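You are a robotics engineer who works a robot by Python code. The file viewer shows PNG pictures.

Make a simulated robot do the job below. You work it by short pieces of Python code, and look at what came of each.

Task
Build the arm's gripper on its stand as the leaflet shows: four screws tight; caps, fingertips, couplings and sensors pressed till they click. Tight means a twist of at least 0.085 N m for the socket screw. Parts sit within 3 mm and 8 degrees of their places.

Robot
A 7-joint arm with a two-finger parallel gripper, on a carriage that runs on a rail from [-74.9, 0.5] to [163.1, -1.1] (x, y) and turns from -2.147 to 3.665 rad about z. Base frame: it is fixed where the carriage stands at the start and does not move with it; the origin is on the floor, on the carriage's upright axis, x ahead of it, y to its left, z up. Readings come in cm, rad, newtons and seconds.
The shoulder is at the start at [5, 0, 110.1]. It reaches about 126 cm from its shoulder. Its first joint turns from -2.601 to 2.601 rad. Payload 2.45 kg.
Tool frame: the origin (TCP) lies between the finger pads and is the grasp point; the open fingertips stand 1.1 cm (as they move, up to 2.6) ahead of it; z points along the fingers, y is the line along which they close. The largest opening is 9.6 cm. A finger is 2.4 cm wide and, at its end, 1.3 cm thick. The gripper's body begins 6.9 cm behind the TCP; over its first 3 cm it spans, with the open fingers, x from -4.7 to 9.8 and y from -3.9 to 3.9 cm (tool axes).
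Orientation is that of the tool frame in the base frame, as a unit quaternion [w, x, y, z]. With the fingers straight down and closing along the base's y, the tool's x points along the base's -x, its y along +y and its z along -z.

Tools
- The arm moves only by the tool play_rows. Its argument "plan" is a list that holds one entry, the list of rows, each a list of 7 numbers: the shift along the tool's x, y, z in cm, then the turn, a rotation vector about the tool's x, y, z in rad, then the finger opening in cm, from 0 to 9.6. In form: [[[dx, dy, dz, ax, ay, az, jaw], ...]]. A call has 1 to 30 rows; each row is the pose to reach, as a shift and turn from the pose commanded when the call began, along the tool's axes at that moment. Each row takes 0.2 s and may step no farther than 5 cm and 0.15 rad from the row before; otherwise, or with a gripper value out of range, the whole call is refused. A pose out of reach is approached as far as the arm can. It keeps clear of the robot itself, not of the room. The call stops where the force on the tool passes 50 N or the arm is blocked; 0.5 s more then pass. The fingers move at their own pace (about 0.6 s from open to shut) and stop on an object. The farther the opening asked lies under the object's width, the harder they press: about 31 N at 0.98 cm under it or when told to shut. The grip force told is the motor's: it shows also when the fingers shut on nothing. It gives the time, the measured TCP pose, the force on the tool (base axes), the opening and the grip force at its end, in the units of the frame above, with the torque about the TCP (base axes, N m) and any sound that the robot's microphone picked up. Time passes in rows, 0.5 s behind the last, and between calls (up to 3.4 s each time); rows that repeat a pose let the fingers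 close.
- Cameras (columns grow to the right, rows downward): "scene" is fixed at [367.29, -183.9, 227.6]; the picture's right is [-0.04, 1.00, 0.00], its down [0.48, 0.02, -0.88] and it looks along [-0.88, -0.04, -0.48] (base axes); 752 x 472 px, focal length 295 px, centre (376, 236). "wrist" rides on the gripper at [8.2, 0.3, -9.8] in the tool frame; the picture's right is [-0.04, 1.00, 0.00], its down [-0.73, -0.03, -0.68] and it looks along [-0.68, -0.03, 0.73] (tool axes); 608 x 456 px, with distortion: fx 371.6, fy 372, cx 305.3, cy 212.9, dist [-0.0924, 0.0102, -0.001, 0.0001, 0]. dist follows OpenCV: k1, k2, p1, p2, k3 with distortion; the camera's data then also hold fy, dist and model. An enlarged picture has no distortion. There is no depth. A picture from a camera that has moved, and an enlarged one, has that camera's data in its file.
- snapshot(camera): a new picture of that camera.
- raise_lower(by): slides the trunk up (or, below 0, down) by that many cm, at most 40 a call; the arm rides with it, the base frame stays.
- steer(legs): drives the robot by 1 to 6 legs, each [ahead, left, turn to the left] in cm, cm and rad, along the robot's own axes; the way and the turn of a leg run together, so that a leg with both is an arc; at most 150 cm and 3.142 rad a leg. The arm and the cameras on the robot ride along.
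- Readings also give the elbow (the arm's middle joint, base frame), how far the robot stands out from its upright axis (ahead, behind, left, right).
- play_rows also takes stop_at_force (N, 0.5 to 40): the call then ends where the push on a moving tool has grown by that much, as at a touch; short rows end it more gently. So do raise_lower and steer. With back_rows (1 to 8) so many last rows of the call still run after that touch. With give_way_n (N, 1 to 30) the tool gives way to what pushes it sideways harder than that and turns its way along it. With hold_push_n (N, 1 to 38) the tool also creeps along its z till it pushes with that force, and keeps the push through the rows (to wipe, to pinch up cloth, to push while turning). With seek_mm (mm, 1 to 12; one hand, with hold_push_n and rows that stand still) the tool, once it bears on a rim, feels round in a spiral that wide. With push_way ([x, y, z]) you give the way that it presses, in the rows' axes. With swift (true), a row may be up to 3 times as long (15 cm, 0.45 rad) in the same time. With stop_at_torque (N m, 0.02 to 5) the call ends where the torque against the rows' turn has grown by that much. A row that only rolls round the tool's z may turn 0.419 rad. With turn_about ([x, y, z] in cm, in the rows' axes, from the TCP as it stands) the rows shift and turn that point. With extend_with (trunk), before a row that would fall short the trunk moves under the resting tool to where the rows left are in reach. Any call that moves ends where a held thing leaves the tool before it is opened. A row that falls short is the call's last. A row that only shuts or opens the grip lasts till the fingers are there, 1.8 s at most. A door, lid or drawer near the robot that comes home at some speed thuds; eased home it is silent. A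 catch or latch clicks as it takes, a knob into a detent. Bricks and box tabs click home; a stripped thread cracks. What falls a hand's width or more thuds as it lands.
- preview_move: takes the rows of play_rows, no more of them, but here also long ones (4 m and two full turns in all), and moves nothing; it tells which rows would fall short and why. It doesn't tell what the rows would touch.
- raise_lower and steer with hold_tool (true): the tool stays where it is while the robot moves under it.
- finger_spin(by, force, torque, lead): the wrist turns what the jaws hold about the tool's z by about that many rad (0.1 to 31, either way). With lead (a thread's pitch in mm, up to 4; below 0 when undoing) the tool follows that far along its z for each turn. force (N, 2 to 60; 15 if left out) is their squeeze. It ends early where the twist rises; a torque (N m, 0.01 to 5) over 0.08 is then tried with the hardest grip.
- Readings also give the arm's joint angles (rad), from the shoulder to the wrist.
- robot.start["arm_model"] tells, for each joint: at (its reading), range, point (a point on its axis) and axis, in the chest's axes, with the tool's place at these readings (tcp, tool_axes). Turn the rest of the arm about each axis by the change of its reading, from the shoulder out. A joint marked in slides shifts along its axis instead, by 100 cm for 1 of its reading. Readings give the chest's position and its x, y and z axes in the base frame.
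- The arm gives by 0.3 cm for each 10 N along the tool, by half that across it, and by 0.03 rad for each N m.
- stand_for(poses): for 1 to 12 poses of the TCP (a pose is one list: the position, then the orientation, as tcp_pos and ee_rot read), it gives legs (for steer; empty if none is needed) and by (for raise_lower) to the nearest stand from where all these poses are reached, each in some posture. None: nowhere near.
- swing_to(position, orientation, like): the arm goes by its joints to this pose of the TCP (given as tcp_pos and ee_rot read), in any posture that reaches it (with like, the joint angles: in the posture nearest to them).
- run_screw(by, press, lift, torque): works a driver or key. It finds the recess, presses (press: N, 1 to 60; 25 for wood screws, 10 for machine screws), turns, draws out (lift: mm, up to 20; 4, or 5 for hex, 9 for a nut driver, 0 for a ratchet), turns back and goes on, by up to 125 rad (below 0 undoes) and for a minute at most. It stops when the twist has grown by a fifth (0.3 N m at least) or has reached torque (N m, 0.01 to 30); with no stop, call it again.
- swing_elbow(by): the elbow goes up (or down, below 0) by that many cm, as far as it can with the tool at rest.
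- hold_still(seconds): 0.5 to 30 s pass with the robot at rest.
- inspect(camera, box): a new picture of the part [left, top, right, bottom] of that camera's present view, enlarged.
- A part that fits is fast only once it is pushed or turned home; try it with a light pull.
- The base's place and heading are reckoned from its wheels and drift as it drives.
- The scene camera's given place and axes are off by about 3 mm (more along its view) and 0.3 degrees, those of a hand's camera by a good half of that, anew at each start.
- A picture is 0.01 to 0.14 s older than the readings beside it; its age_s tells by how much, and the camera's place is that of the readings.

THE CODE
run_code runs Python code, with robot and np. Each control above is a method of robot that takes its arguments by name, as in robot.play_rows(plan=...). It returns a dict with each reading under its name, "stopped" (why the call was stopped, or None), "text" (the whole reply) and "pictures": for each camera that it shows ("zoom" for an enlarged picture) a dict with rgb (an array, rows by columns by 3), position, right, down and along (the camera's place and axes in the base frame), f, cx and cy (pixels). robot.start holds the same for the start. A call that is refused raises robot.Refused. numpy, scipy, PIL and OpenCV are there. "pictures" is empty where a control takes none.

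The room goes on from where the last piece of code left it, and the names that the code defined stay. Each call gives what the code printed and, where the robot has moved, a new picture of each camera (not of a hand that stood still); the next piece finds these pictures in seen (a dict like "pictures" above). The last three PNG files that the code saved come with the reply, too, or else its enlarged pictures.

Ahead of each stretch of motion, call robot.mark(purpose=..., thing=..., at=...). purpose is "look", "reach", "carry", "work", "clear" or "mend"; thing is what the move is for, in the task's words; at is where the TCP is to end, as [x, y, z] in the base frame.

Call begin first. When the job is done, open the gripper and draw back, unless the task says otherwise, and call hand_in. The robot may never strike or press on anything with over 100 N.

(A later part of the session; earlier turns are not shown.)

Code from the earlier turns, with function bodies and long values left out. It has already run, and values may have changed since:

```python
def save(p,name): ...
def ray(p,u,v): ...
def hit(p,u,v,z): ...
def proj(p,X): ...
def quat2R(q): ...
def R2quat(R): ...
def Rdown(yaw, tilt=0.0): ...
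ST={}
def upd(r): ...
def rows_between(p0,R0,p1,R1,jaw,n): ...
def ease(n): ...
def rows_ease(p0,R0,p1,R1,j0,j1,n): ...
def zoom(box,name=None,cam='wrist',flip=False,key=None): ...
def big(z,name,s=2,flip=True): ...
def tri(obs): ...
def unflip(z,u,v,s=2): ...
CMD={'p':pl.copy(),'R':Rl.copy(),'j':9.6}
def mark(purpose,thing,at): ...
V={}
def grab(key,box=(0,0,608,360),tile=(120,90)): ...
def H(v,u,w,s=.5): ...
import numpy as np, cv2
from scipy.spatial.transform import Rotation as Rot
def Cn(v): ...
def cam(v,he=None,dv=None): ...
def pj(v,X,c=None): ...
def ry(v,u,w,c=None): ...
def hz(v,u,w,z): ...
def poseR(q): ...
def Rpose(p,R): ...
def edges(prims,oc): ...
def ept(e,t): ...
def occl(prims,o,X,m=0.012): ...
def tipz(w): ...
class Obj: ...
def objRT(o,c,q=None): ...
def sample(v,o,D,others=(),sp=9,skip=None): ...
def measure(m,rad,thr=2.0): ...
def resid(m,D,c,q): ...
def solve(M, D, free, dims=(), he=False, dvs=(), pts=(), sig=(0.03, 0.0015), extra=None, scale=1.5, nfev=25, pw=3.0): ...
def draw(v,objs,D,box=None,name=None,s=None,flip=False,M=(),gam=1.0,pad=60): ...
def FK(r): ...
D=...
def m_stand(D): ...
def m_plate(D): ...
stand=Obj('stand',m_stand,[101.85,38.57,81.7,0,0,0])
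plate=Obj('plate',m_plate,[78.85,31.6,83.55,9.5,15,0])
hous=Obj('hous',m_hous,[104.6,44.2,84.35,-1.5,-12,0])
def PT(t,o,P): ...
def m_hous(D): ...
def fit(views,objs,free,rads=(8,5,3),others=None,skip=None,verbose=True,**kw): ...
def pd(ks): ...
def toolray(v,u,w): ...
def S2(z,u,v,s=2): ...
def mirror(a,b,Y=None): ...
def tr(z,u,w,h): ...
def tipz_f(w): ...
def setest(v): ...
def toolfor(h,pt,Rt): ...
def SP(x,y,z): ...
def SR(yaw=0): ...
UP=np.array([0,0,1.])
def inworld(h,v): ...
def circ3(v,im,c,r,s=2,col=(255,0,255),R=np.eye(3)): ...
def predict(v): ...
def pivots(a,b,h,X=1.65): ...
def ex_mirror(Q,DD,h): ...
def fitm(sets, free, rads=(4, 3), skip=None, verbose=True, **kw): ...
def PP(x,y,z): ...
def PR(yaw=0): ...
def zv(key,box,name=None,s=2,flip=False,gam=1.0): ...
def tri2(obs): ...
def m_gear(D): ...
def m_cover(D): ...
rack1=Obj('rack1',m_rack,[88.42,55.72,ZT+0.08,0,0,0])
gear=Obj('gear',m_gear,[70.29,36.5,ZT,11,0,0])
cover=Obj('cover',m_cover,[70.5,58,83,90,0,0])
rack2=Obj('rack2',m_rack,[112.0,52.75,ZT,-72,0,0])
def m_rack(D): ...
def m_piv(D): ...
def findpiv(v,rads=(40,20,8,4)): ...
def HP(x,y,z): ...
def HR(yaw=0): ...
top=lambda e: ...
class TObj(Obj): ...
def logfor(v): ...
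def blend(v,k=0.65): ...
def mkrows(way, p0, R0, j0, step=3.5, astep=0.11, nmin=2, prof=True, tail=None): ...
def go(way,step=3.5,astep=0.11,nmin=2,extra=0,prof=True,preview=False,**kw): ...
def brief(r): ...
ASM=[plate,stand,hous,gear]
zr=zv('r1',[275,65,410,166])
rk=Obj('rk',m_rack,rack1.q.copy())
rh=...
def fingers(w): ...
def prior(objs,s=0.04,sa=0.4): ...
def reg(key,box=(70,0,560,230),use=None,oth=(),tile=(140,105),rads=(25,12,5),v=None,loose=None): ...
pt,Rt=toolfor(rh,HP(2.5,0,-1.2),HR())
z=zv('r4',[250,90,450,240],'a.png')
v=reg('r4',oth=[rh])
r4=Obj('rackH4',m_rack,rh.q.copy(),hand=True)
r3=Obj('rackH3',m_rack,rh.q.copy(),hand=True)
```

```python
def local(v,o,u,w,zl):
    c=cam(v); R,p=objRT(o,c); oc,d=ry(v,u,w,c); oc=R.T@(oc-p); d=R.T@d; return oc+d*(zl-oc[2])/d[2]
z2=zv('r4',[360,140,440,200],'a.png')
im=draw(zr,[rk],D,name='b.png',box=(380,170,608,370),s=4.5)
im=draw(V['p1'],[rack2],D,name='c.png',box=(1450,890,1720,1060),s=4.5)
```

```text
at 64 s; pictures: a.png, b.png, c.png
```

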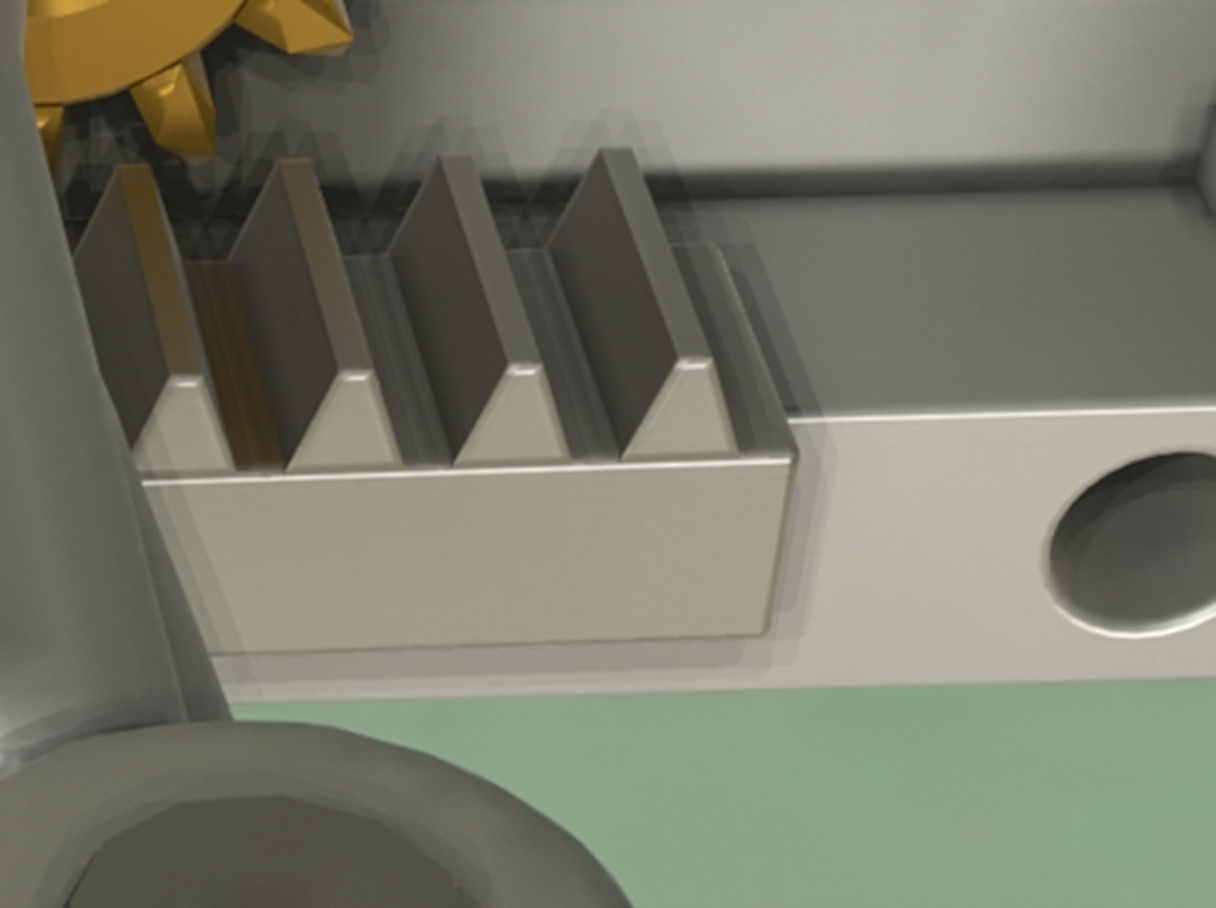

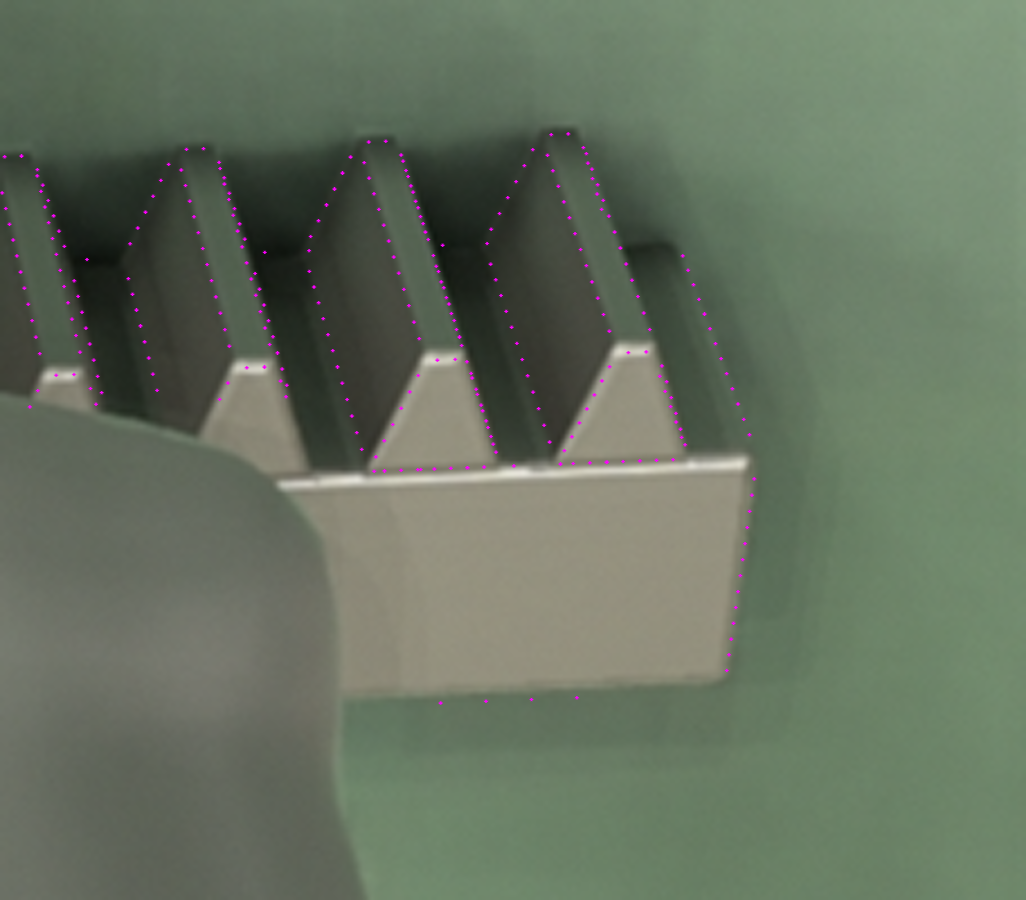

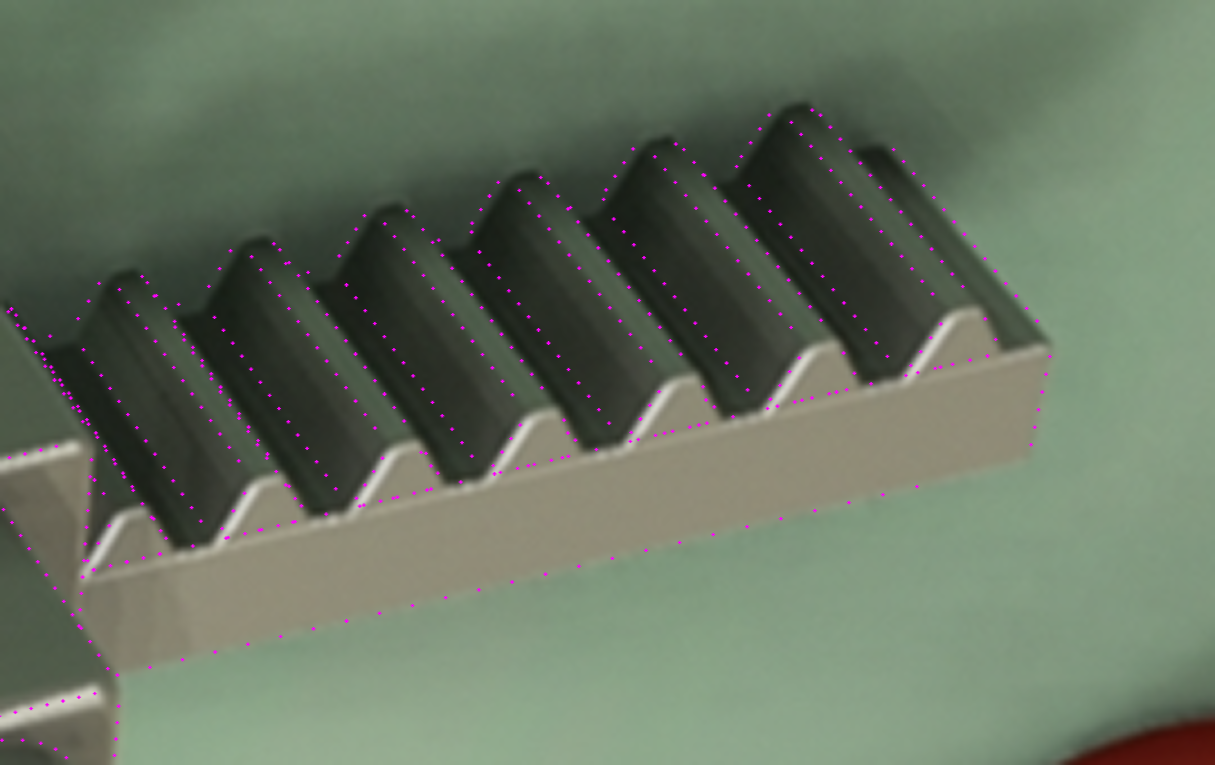

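```python
for n,uv,zl in [('bar bottom front end',(718,244),0.0),('tooth bottom tip',(615,149),0.0),('wall',(900,412),0.0),('bar top back end',(766,633),1.15),('bar top front end',(792,458),1.15),('tooth top',(693,360),1.15),('gear tooth',(200,156),-0.1)]:
    print(n,local(z2,hous,*S2(z2,*uv)[1:],zl), local(z2,r4,*S2(z2,*uv)[1:],zl))
```

```text
bar bottom front end [-2.0571  1.1741  0.    ] [-4.4987  1.1182  0.    ]
tooth bottom tip [-1.703   0.8289  0.    ] [-4.1471  0.7802  0.    ]
wall [-2.7078  1.809  -0.    ] [-5.1433  1.7386  0.    ]
bar top back end [-2.0476  1.7381  1.15  ] [-4.4832  1.7036  1.15  ]
bar top front end [-2.02   1.113  1.15 ] [-4.4611  1.0932  1.15  ]
tooth top [-1.6901  0.7662  1.15  ] [-4.134   0.7542  1.15  ]
gear tooth [-0.5074  0.8772 -0.1   ] [-2.9506  0.8255 -0.1   ]
at 64 s; pictures: none, as the robot has not moved
```

```python
rh.q=r4.q.copy(); setest(v)
pt,Rt=toolfor(rh,HP(2.5,-0.02,-1.2),HR()); print(pt)
r=go([(pt+UP*1.25,Rt,None,0.05),(pt+UP*1.0,Rt,None,0.1),(pt+UP*0.02,Rt,None,0.25)],astep=0.015,prof=False,stop_at_force=7)
z=zv('r5',[250,90,450,240],'a.png')
```

```text
est-cmd [-0.0016  0.0058 -0.1299] [ 0.0027 -0.0006 -0.0002]
[104.3515  38.5331  91.514 ]
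t=66.2 p=[104.37, 38.25, 91.76] yaw=-90.00 F=[0.7, -0.1, -0.7] T=[-0.03, -0.05, -0.01] w=1.58 g=27.9 stop=None q=[-0.559, 1.614, 0.145, 0.143, -0.03, -1.632, -1.019] []
   read-aim [ 0.0185 -0.2831  0.226 ] [-0.0059 -0.0003 -0.0054]
at 66 s; pictures: scene, wrist, a.png
```

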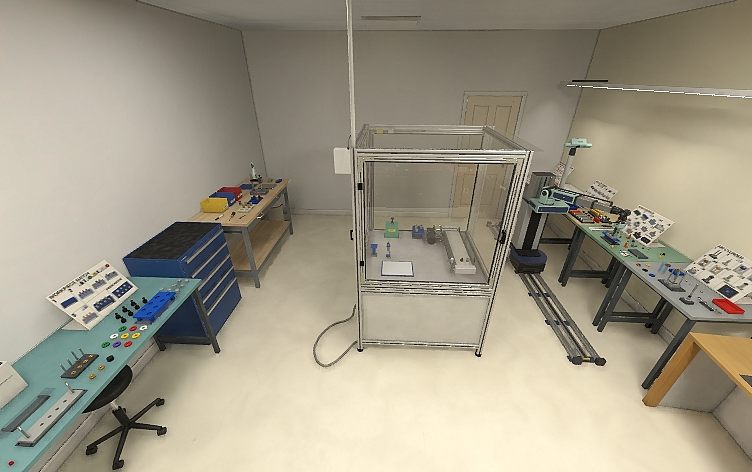

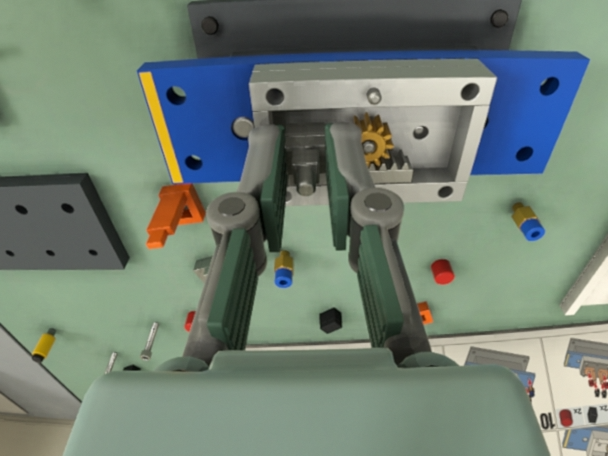

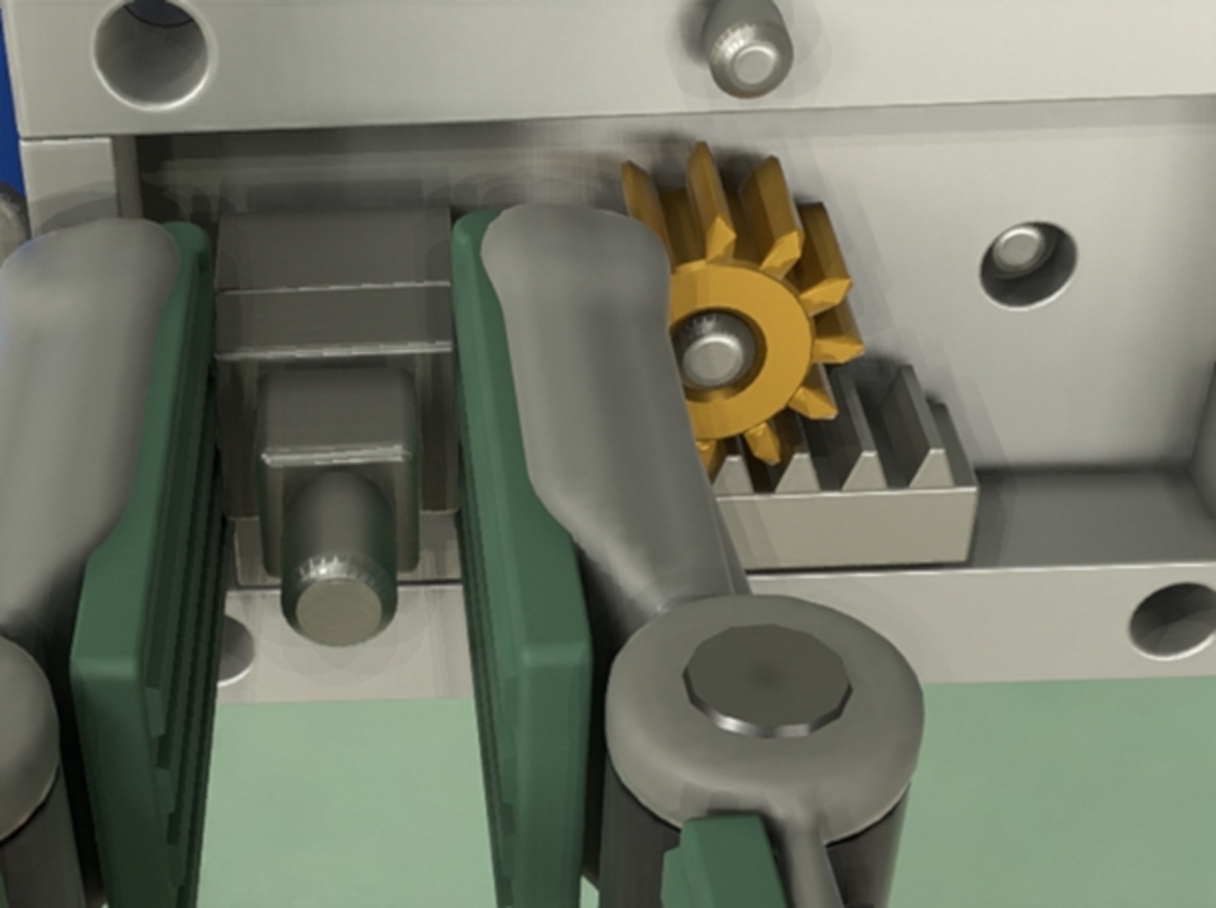

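```python
p0=CMD['p'].copy(); R0=CMD['R'].copy()
mark('clear','first rack',p0+UP*3)
r=go([(p0-UP*0.05,R0,2.3)],nmin=1,extra=1)
rack1.q=np.array([*HP(2.5,0,-1.2),hous.q[3],0,0]); ASM=[plate,stand,hous,gear,rack1]
Rg=Rdown(90+rack2.q[3]); pg=rack2.q[:3]+UP*(1.36+2.6)
mark('reach','second rack',pg)
way=[(p0+UP*3.2,R0,2.4,1.6),(np.array([108,45,95]),Rdown(-40),2.5),(pg+UP*5.5,Rg,2.5),(pg+UP*3.6,Rg,2.5,0.7)]
go(way,step=2.8,astep=0.115,preview=True)
r=go(way,step=2.8,astep=0.115)
```

```text
t=67.0 p=[104.37, 38.25, 91.73] yaw=-90.00 F=[-0.2, 0.0, 2.3] T=[0.04, -0.01, 0.01] w=2.32 g=0.1 stop=None q=[-0.559, 1.613, 0.145, 0.143, -0.03, -1.63, -1.019] []
   read-aim [ 0.0185 -0.2831  0.246 ] [-0.0073 -0.0017 -0.0054]
22 every row is in reach
t=71.8 p=[112.01, 52.4, 89.34] yaw=17.61 F=[0.2, -0.3, -1.2] T=[-0.01, 0.01, 0.04] w=2.45 g=0.1 stop=None q=[-0.646, 1.581, 0.215, 0.213, -0.012, -1.583, -2.81] []
   read-aim [ 0.052  -0.2729 -0.0085] [-0.0112 -0.0058 -0.0103]
at 72 s; pictures: scene, wrist
```

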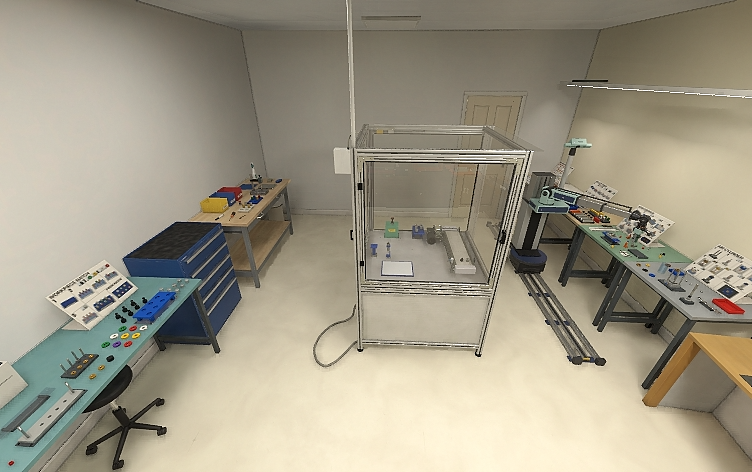

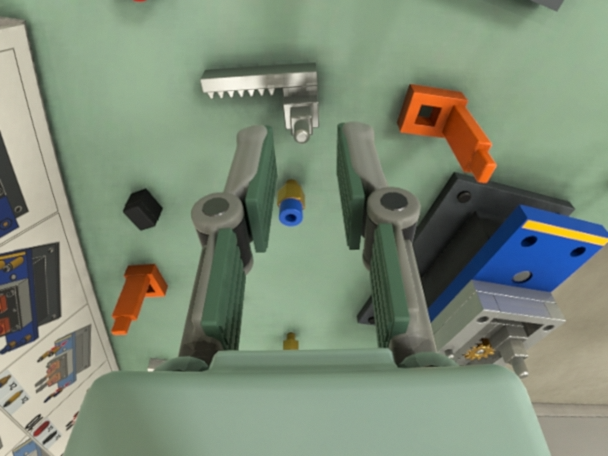

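```python
v=grab('s1',(100,40,608,385),tile=(140,105)); predict(v); print(DV['s1'])
M,sd=fit([v],[plate,hous,stand,rack2],{},rads=(25,12,5,3),dvs=[v],others=ASM,sig=(0.3,0.002)); print(DV['s1'])
M,sd=fit([v],[rack1],{rack1:[0,1,3]},rads=(6,3),others=ASM); print(HP(2.5,0,-1.2))
rk=Obj('rk',m_rack,rack2.q.copy()); M,sd=fit([v],[rk],{rk:[0,1,2,3]},rads=(6,3)); print(rack2.q)
draw(v,[rk]+ASM,D,name='a.png',box=(0,0,9999,9999),s=.6); draw(v,[rk],D,name='b.png');
```

```text
s1 16 tiles (1654, 2383, 3) 21.5 s
[0.0631 0.2078 0.0508 0.     0.     0.    ]
   s1 plate 208 med|r|=0.49 in=0.97
   s1 hous 399 med|r|=0.56 in=0.90
   s1 stand 130 med|r|=0.58 in=0.88
   s1 rack2 362 med|r|=0.83 in=0.65
[ 0.0546  0.0848 -0.0487 -0.002   0.0014  0.0022]
   s1 rack1 220 med|r|=0.82 in=0.79
rack1 [104.4364  38.4567  87.6121   0.3395   0.       0.    ]
[104.3587  38.4693  87.6121]
   s1 rk 372 med|r|=0.82 in=0.72
rk [111.9378  52.6899  81.7567 -71.9118   0.       0.    ]
[111.958   52.6729  81.7885 -71.8051   0.       0.    ]
at 72 s; pictures: a.png, b.png
```

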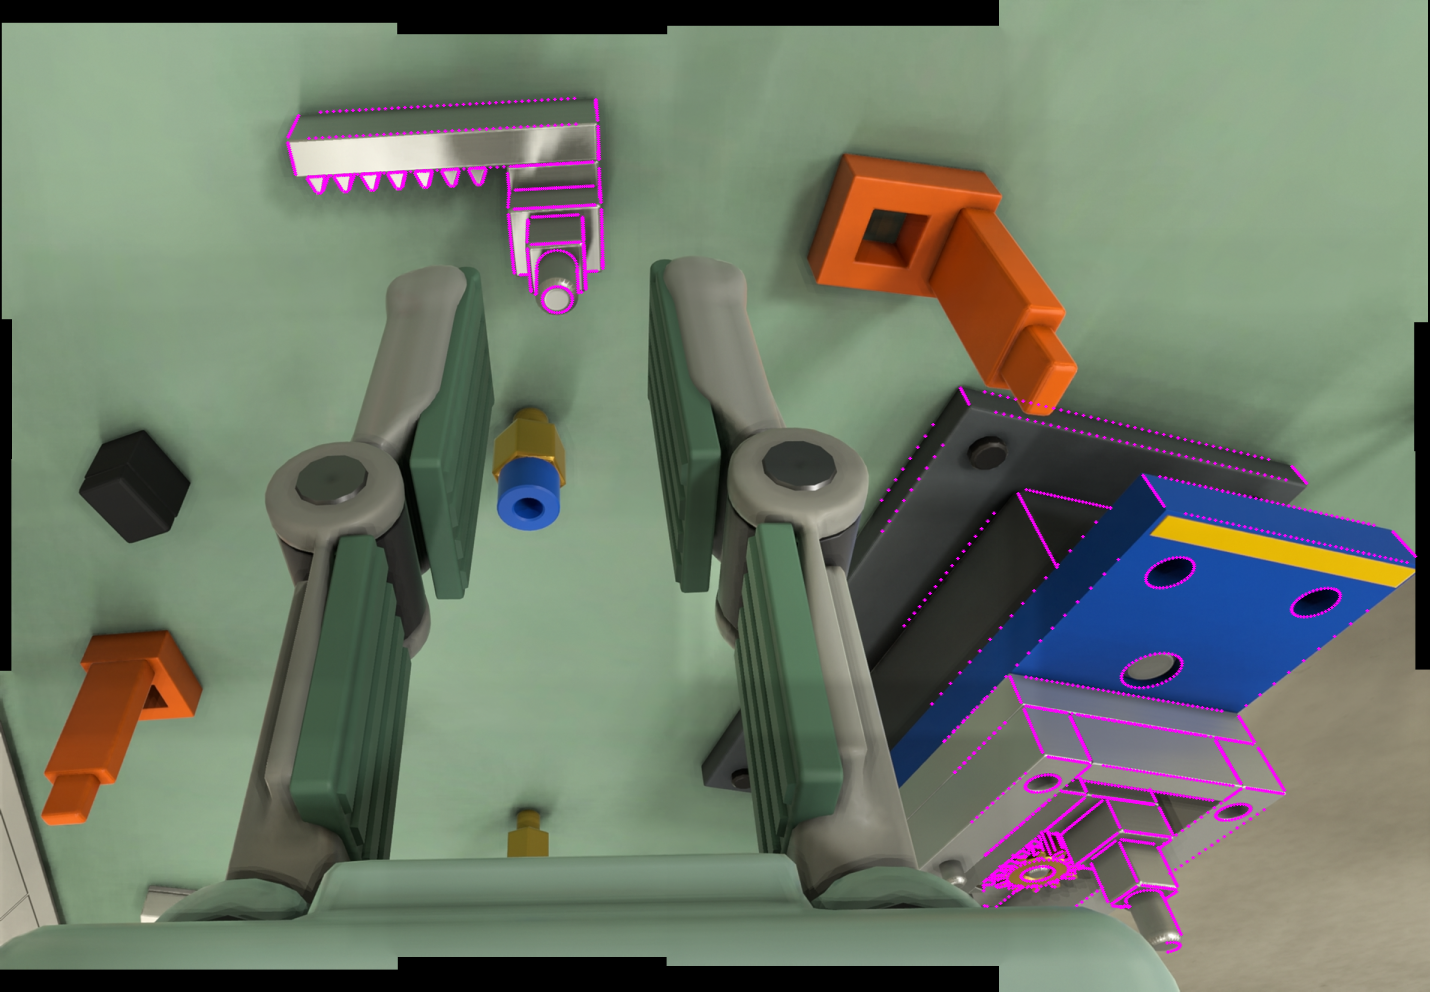

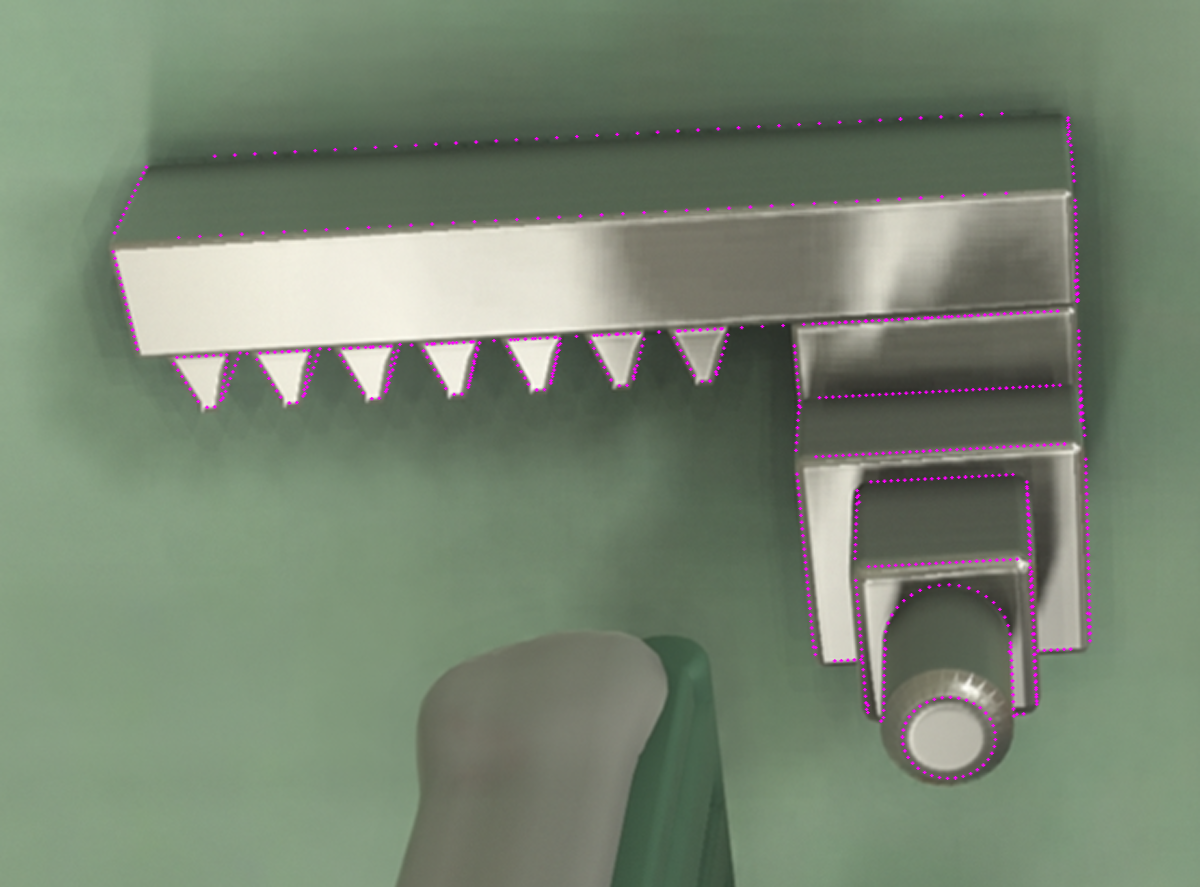

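```python
rk1=Obj('rk1',m_rack,[88.3914,55.7078,81.776,-1.3754,0,0])
rd=['rbx','rby','rh1','rh2','rpw','rh3','rpr','rh4','ryb','ryr','ryt','rxe','rt0']
M,sd=fitm([(zr,[rk1],[]),(V['g3'],[rk1],[]),(v,[rack2],[]),(V['p1'],[rack2],[]),(V['h1'],[rack2],[])],{rack2:[0,1,2,3],rk1:[0,1,2,3]},rads=(5,3),dims=rd,nfev=10,dvs=[zr],sig=(0.1,0.0015)); pd(rd)
blend(v,0.8)
rk.q=rack2.q.copy(); M,sd=fit([v],[rk],{rk:[0,1,3]},rads=(4,3))
Rg=Rdown(90+rk.q[3]); pg=rk.q[:3]+UP*(1.42+2.6)
r=go([(pg+UP*2.4,Rg,2.5),(pg,Rg,2.5)],step=0.9,stop_at_force=5)
if r['stopped'] is None:
    r=go([(pg,Rg,0.6)],nmin=2,extra=1)
    zs2=zv('s2',[170,85,350,220])
    rh=Obj('rackH',m_rack,Rpose([0,0,4.02],Rg.T@poseR(rk.q)),hand=True)
    M,sd=fit([zs2],[rh],{rh:[0,1,2]},rads=(20,10,5)); 
    M,sd=fit([zs2],[rh],{rh:[0,1,2,3,4,5]},rads=(4,3)); print(sd)
    draw(zs2,[rh],D,name='a.png')
```

```text
r1/rk1 n=414 med=0.70; g3/rk1 n=252 med=0.47; s1/rack2 n=375 med=0.99; p1/rack2 n=354 med=0.43; h1/rack2 n=330 med=0.47
rack2 [111.9581  52.6777  81.7873 -71.7921   0.       0.    ]
rk1 [88.4629 55.7069 81.7741 -1.2152  0.      0.    ]
{'rbx': 0.792, 'rby': 0.64, 'rh1': 1.155, 'rh2': 1.884, 'rpw': 0.476, 'rh3': 2.842, 'rpr': 0.342, 'rh4': 3.837, 'ryb': 1.737, 'ryr': 1.077, 'ryt': 0.764, 'rxe': -4.475, 'rt0': -1.316}
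est-cmd [-0.0085 -0.123  -0.0995] [-0.0129 -0.002  -0.0088]
   s1 rk 384 med|r|=1.04 in=0.66
rk [111.9537  52.6854  81.7873 -71.7854   0.       0.    ]
t=73.7 p=[111.93, 52.56, 85.9] yaw=18.06 F=[-0.7, 1.0, 0.1] T=[0.01, 0.0, 0.05] w=2.45 g=0.1 stop=None q=[-0.646, 1.543, 0.215, 0.213, -0.005, -1.541, -2.819] []
   read-aim [-0.0237 -0.1254  0.0927] [-0.0013 -0.0043 -0.0027]
t=74.7 p=[111.93, 52.55, 85.91] yaw=18.19 F=[0.0, -0.3, 0.5] T=[0.0, 0.02, 0.0] w=1.62 g=28.5 stop=None q=[-0.642, 1.543, 0.215, 0.213, 0.007, -1.543, -2.822] ['mean force: [-0.06, -0.08, 0.5]']
   read-aim [-0.0237 -0.1354  0.1027] [ 0.0076  0.0032 -0.0004]
   s2 rackH 337 med|r|=1.11 in=0.66
rackH [  0.0695  -0.0082   4.0323  90.     180.       0.    ]
   s2 rackH 315 med|r|=0.66 in=0.76
rackH [  0.0673  -0.0221   4.0841  90.3083 180.9423  -0.1105]
[0.021  0.0136 0.0451 0.2278 0.3704 0.3014]
at 75 s; pictures: scene, wrist, a.png
```

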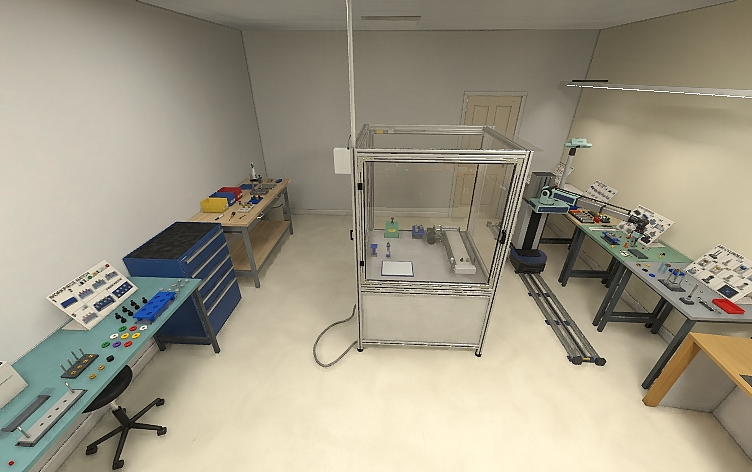

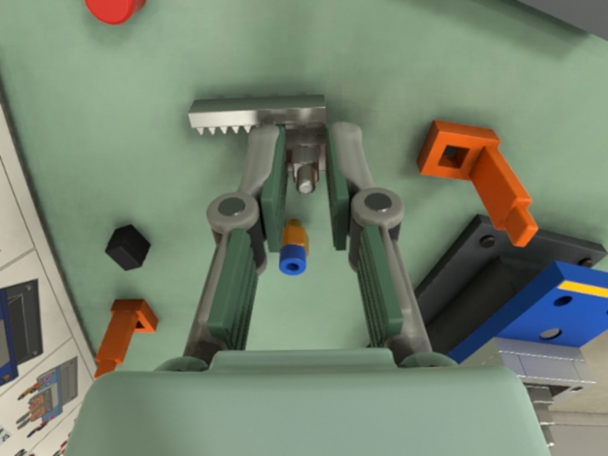

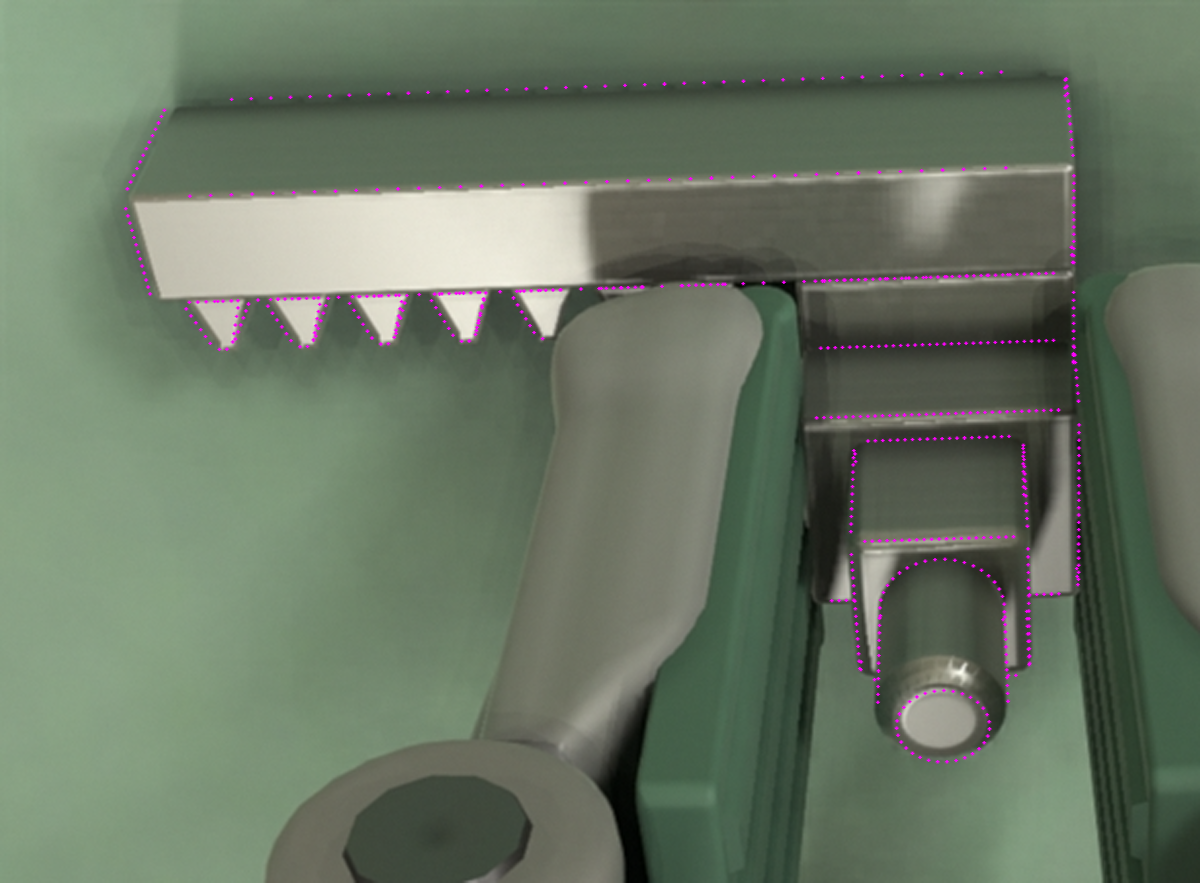

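```python
rh.q=np.array([0.05,-0.022,4.08,90.1,180.3,0]); M,sd=fit([zs2],[rh],{rh:[0,1,3]},rads=(4,3))
pt,Rt=toolfor(rh,HP(-2.55,-0.08,-1.2),HR(180)); print(pt)
mark('carry','second rack',pt)
r=go([(pg+UP*5.5,Rg,None,2.0),(np.array([106,46,96.5]),Rdown(-40)),(pt+UP*4.6+[0,0.3,0],Rt),(pt+UP*2.4,Rt,None,1.0),(pt+UP*1.65,Rt,None,0.25)],step=2.8,astep=0.115)
v=reg('s3',oth=[rh],box=(50,0,540,230))
M,sd=fit([v],[rh],{rh:[0,1,2,3,4,5]},rads=(5,3)); 
print(inworld(rh,v),HP(-2.5,0,-1.2))
M,sd=fit([v],[gear,rack1],{gear:[0,1,3],rack1:[0,1,3]},rads=(8,5,3),others=ASM+[rh]); print(HP(0,0,-1.2),HP(2.5,0,-1.2),hous.q[3])
draw(v,[rh,hous,gear,rack1],D,name='a.png');
```

```text
s2 rackH 318 med|r|=0.86 in=0.74
rackH [  0.0468  -0.0181   4.08    90.3858 180.3      0.    ]
[99.2901 38.4339 91.6923]
t=80.1 p=[99.44, 38.28, 93.47] yaw=-89.84 F=[0.1, 0.4, -0.2] T=[-0.03, -0.01, -0.01] w=1.62 g=28.5 stop=None q=[-0.585, 1.641, 0.122, 0.122, 0.007, -1.639, -0.995] []
   read-aim [ 0.1499 -0.1539  0.1277] [ 0.0004  0.0029 -0.0001]
s3 12 tiles (1087, 2306, 3) 17.6 s
   s3 plate 331 med|r|=0.21 in=1.00
   s3 hous 527 med|r|=0.40 in=0.92
   s3 stand 30 med|r|=0.40 in=0.83
hous [101.8643  38.4799  88.8121  -0.2636   0.       0.    ]
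  dv [ 0.1136  0.0577  0.035   0.001  -0.0008  0.0019] tcp [99.3866 38.4666 93.3523]
   s3 rackH 404 med|r|=0.89 in=0.72
rackH [  0.026    0.0043   4.0684  90.0869 179.5017   0.4735]
[  99.3787   38.4732   89.2838 -179.8976   -0.9584   -0.5239] [99.3644 38.4914 87.6121]
   s3 gear 28 med|r|=0.58 in=0.82
   s3 rack1 290 med|r|=0.70 in=0.82
gear [101.8812  38.4673  87.6121   0.6056   0.       0.    ]
rack1 [104.4185  38.4495  87.6121  -0.3763   0.       0.    ]
[101.8643  38.4799  87.6121] [104.3643  38.4684  87.6121] -0.26361070598998376
at 80 s; pictures: scene, wrist, a.png
```

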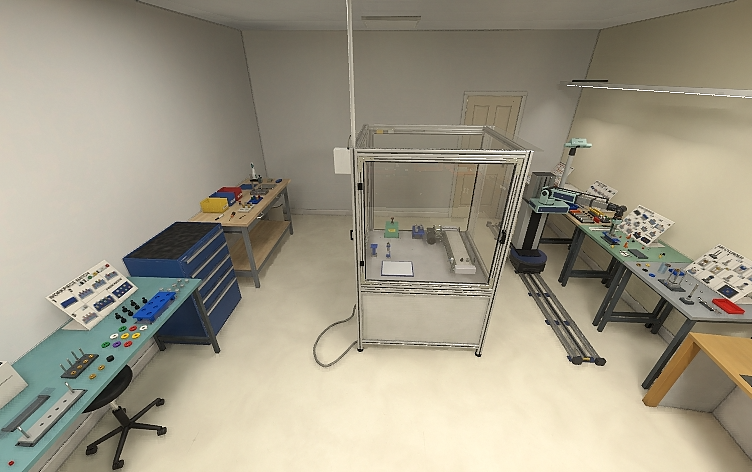

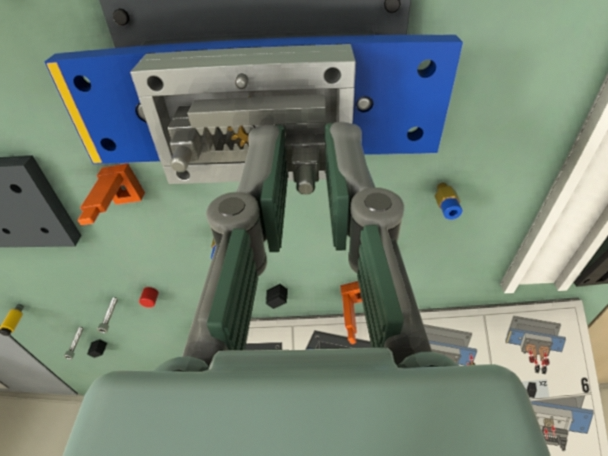

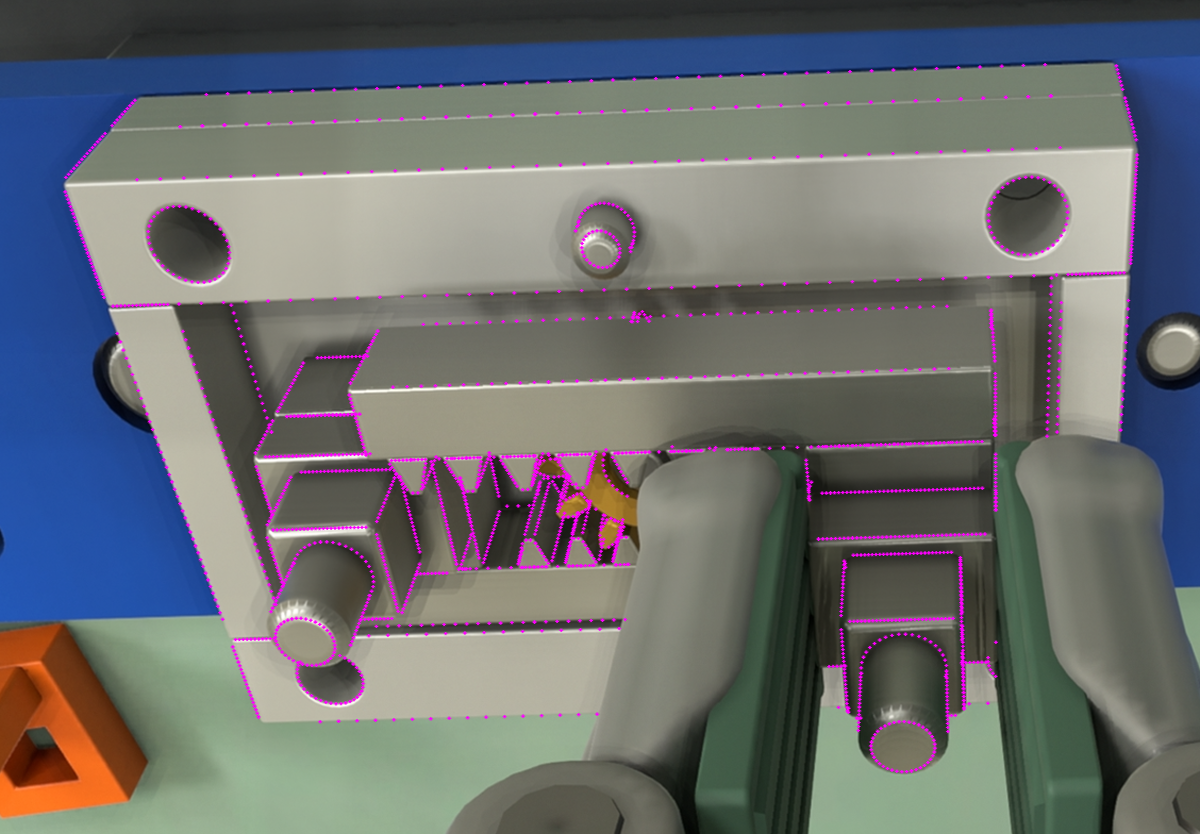

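```python
rh.q[2]=4.06; rh.q[4]=180.1; rh.q[5]=0.15
M,sd=fit([v],[rh],{rh:[0,1,3]},rads=(4,3)); print(inworld(rh,v))
blend(v,0.9)
pt,Rt=toolfor(rh,HP(-2.48,0.025,-1.2),HR(180)); print(pt)
r=go([(pt+UP*1.4,Rt,None,0.1),(pt+UP*0.9,Rt,None,0.12),(pt+UP*0.02,Rt,None,0.25)],prof=False,stop_at_force=7)
z=zv('s4',[150,70,350,220],'a.png')
```

```text
s3 rackH 365 med|r|=1.04 in=0.66
rackH [  0.0156  -0.0016   4.06    90.5394 180.1      0.15  ]
[ 99.3846  38.4836  89.2923 179.6473  -0.3597  -0.2041]
est-cmd [0.0965 0.0326 0.01  ] [0.0028 0.0009 0.0003]
[99.3722 38.5249 91.6721]
t=82.6 p=[99.44, 38.39, 91.71] yaw=-89.84 F=[-0.3, 0.0, 2.1] T=[-0.01, -0.17, 0.01] w=1.62 g=28.8 stop=None q=[-0.586, 1.618, 0.122, 0.12, 0.005, -1.614, -0.995] []
   read-aim [ 0.0678 -0.1349  0.0179] [ 0.0039  0.0026 -0.002 ]
at 83 s; pictures: scene, wrist, a.png
```

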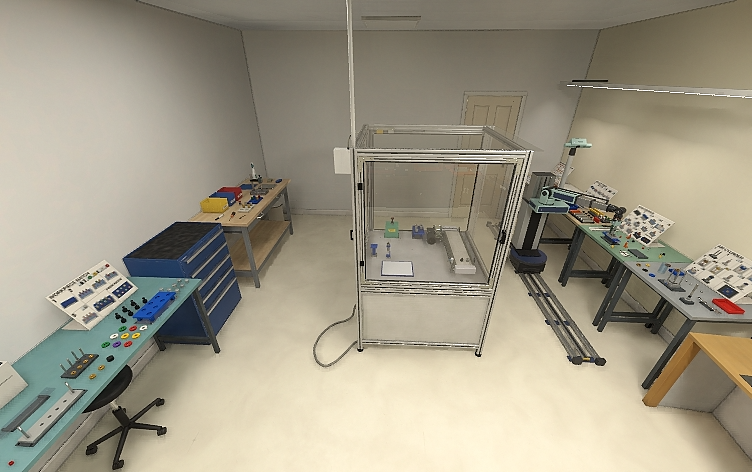

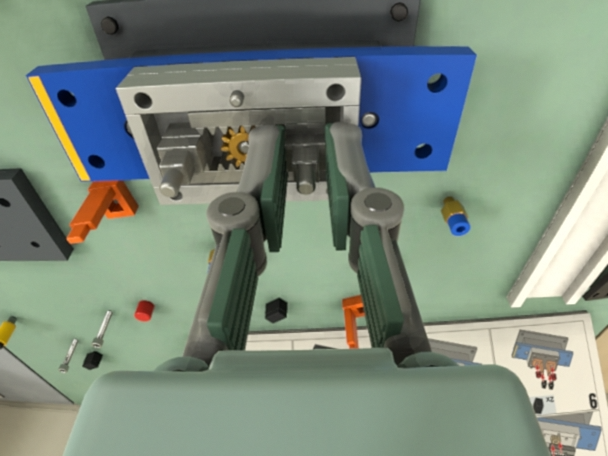

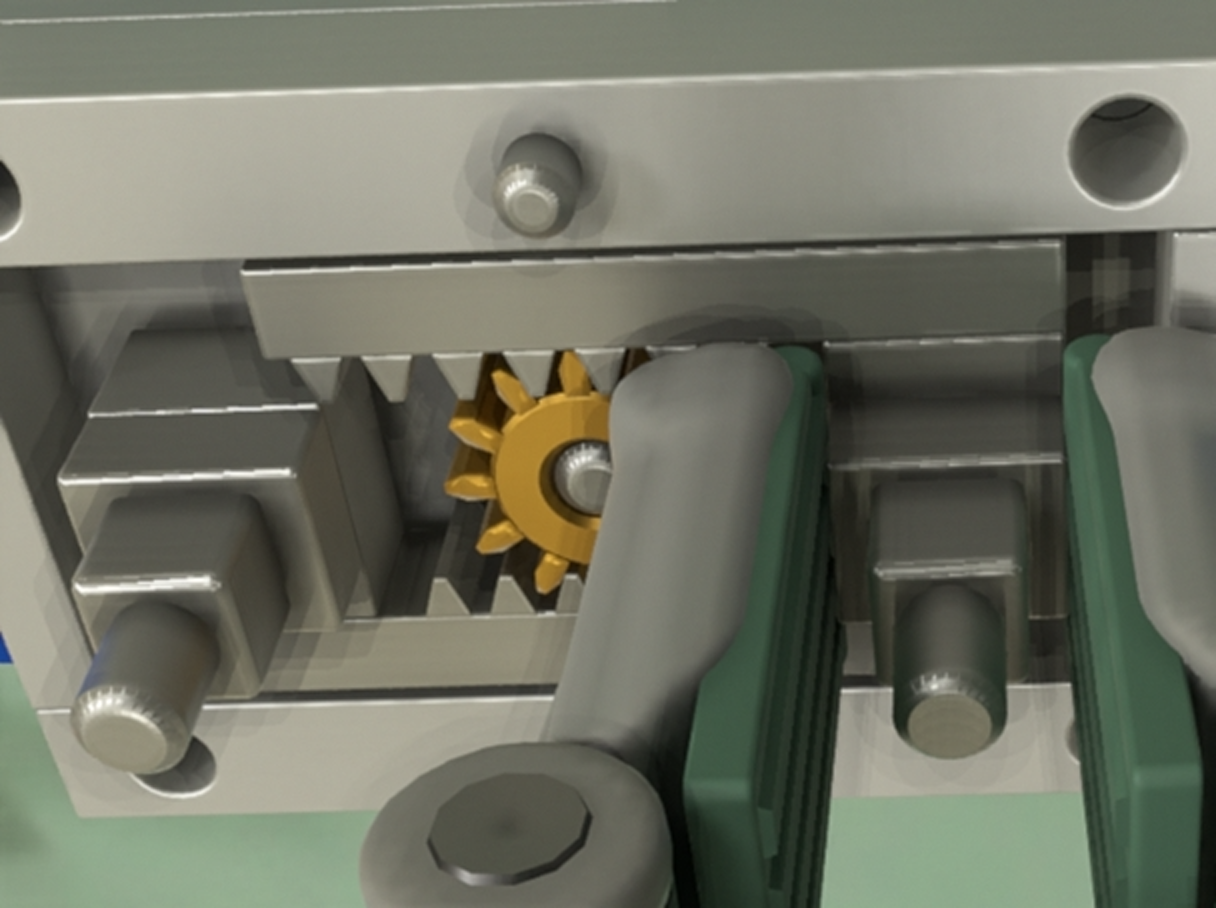

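```python
p0=CMD['p'].copy(); R0=CMD['R'].copy()
mark('clear','second rack',p0+UP*3)
r=go([(p0+UP*0.03,R0,2.35)],nmin=1,extra=1)
rack2.q=np.array([*HP(-2.48,0.02,-1.2),hous.q[3]+180,0,0]); ASM=[plate,stand,hous,gear,rack1,rack2]
Rc=poseR(cover.q); nc=Rc[:,2]; Rg=Rc@Rdown(-90); pg=cover.q[:3]+nc*(tipz(9.0)-0.43); print(pg,nc)
mark('reach','cover',pg)
way=[(p0+UP*3.4,R0,2.5,1.6),(np.array([88,45,95.5]),Rdown(-65),6.0),(pg+nc*6.5,Rg,9.6),(pg+nc*4.2,Rg,9.6,0.8)]
go(way,step=3,astep=0.11,preview=True)
r=go(way,step=3,astep=0.11)
```

```text
t=83.3 p=[99.41, 38.24, 91.68] yaw=-89.76 F=[0.9, -0.6, 0.5] T=[-0.01, -0.01, -0.04] w=2.34 g=0.0 stop=None q=[-0.586, 1.616, 0.122, 0.12, 0.003, -1.611, -0.995] []
   read-aim [ 0.0378 -0.2849 -0.0421] [ 0.0039 -0.0002 -0.0006]
[70.28   55.5242 84.0059] [-0.191   0.0353  0.981 ]
18 every row is in reach
t=87.3 p=[69.46, 55.38, 88.11] yaw=-13.91 F=[-0.1, 0.6, 0.4] T=[0.0, 0.0, 0.0] w=9.5 g=0.2 stop=None q=[-1.164, 1.56, 0.079, 0.079, -0.187, -1.517, -1.737] []
   read-aim [-0.0178 -0.2926 -0.0159] [ 0.0011  0.0067 -0.0009]
at 87 s; pictures: scene, wrist
```

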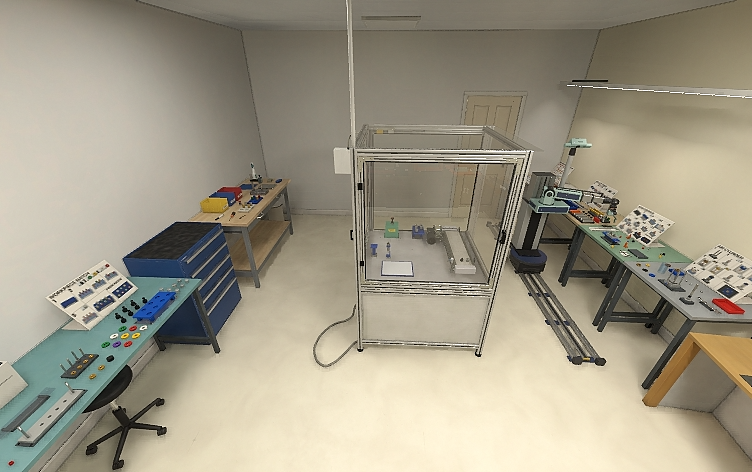

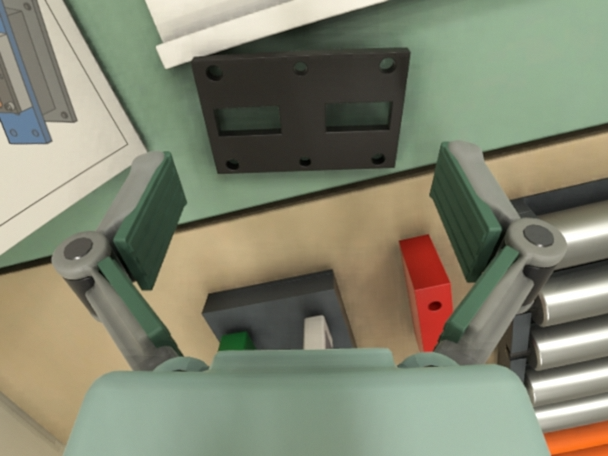

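```python
v=grab('c1',(170,30,430,200),tile=(140,105)); predict(v); DV['c1']*=0.5
cv_=Obj('cv',m_cover,cover.q.copy())
M,sd=fit([v],[cv_],{cv_:[0,1,2,3,4,5]},rads=(25,12,5,3),dims=['ct','cw0','cw1','cwy','chr','cpr']); print(sd,cover.q); pd(['ct','cw0','cw1','cwy','chr','cpr'])
c=cam(v); print('in tool',c[3].T@(cv_.q[:3]-c[2]),Rot.from_matrix(c[3]@(poseR(cv_.q)@Rdown(-90)).T).as_rotvec())
draw(v,[cv_],D,name='a.png',gam=.6);
```

```text
c1 4 tiles (767, 1184, 3) 6.4 s
   c1 cv 502 med|r|=0.31 in=0.90
cv [ 70.4639  55.5805  82.9585  76.1471 -10.9407  -0.741 ]
[0.0038 0.0034 0.0109 0.05   0.1336 0.1603 0.0167 0.008  0.0067 0.0033 0.0042 0.0065] [ 70.4577  55.4913  83.0936  76.2659 -11.1826  -0.6435]
{'ct': 0.556, 'cw0': 1.007, 'cw1': 4.0, 'cwy': 0.718, 'chr': 0.338, 'cpr': 0.288}
in tool [ 0.0365 -0.1446  5.2689] [-0.0001  0.0032 -0.0006]
at 87 s; pictures: a.png
```

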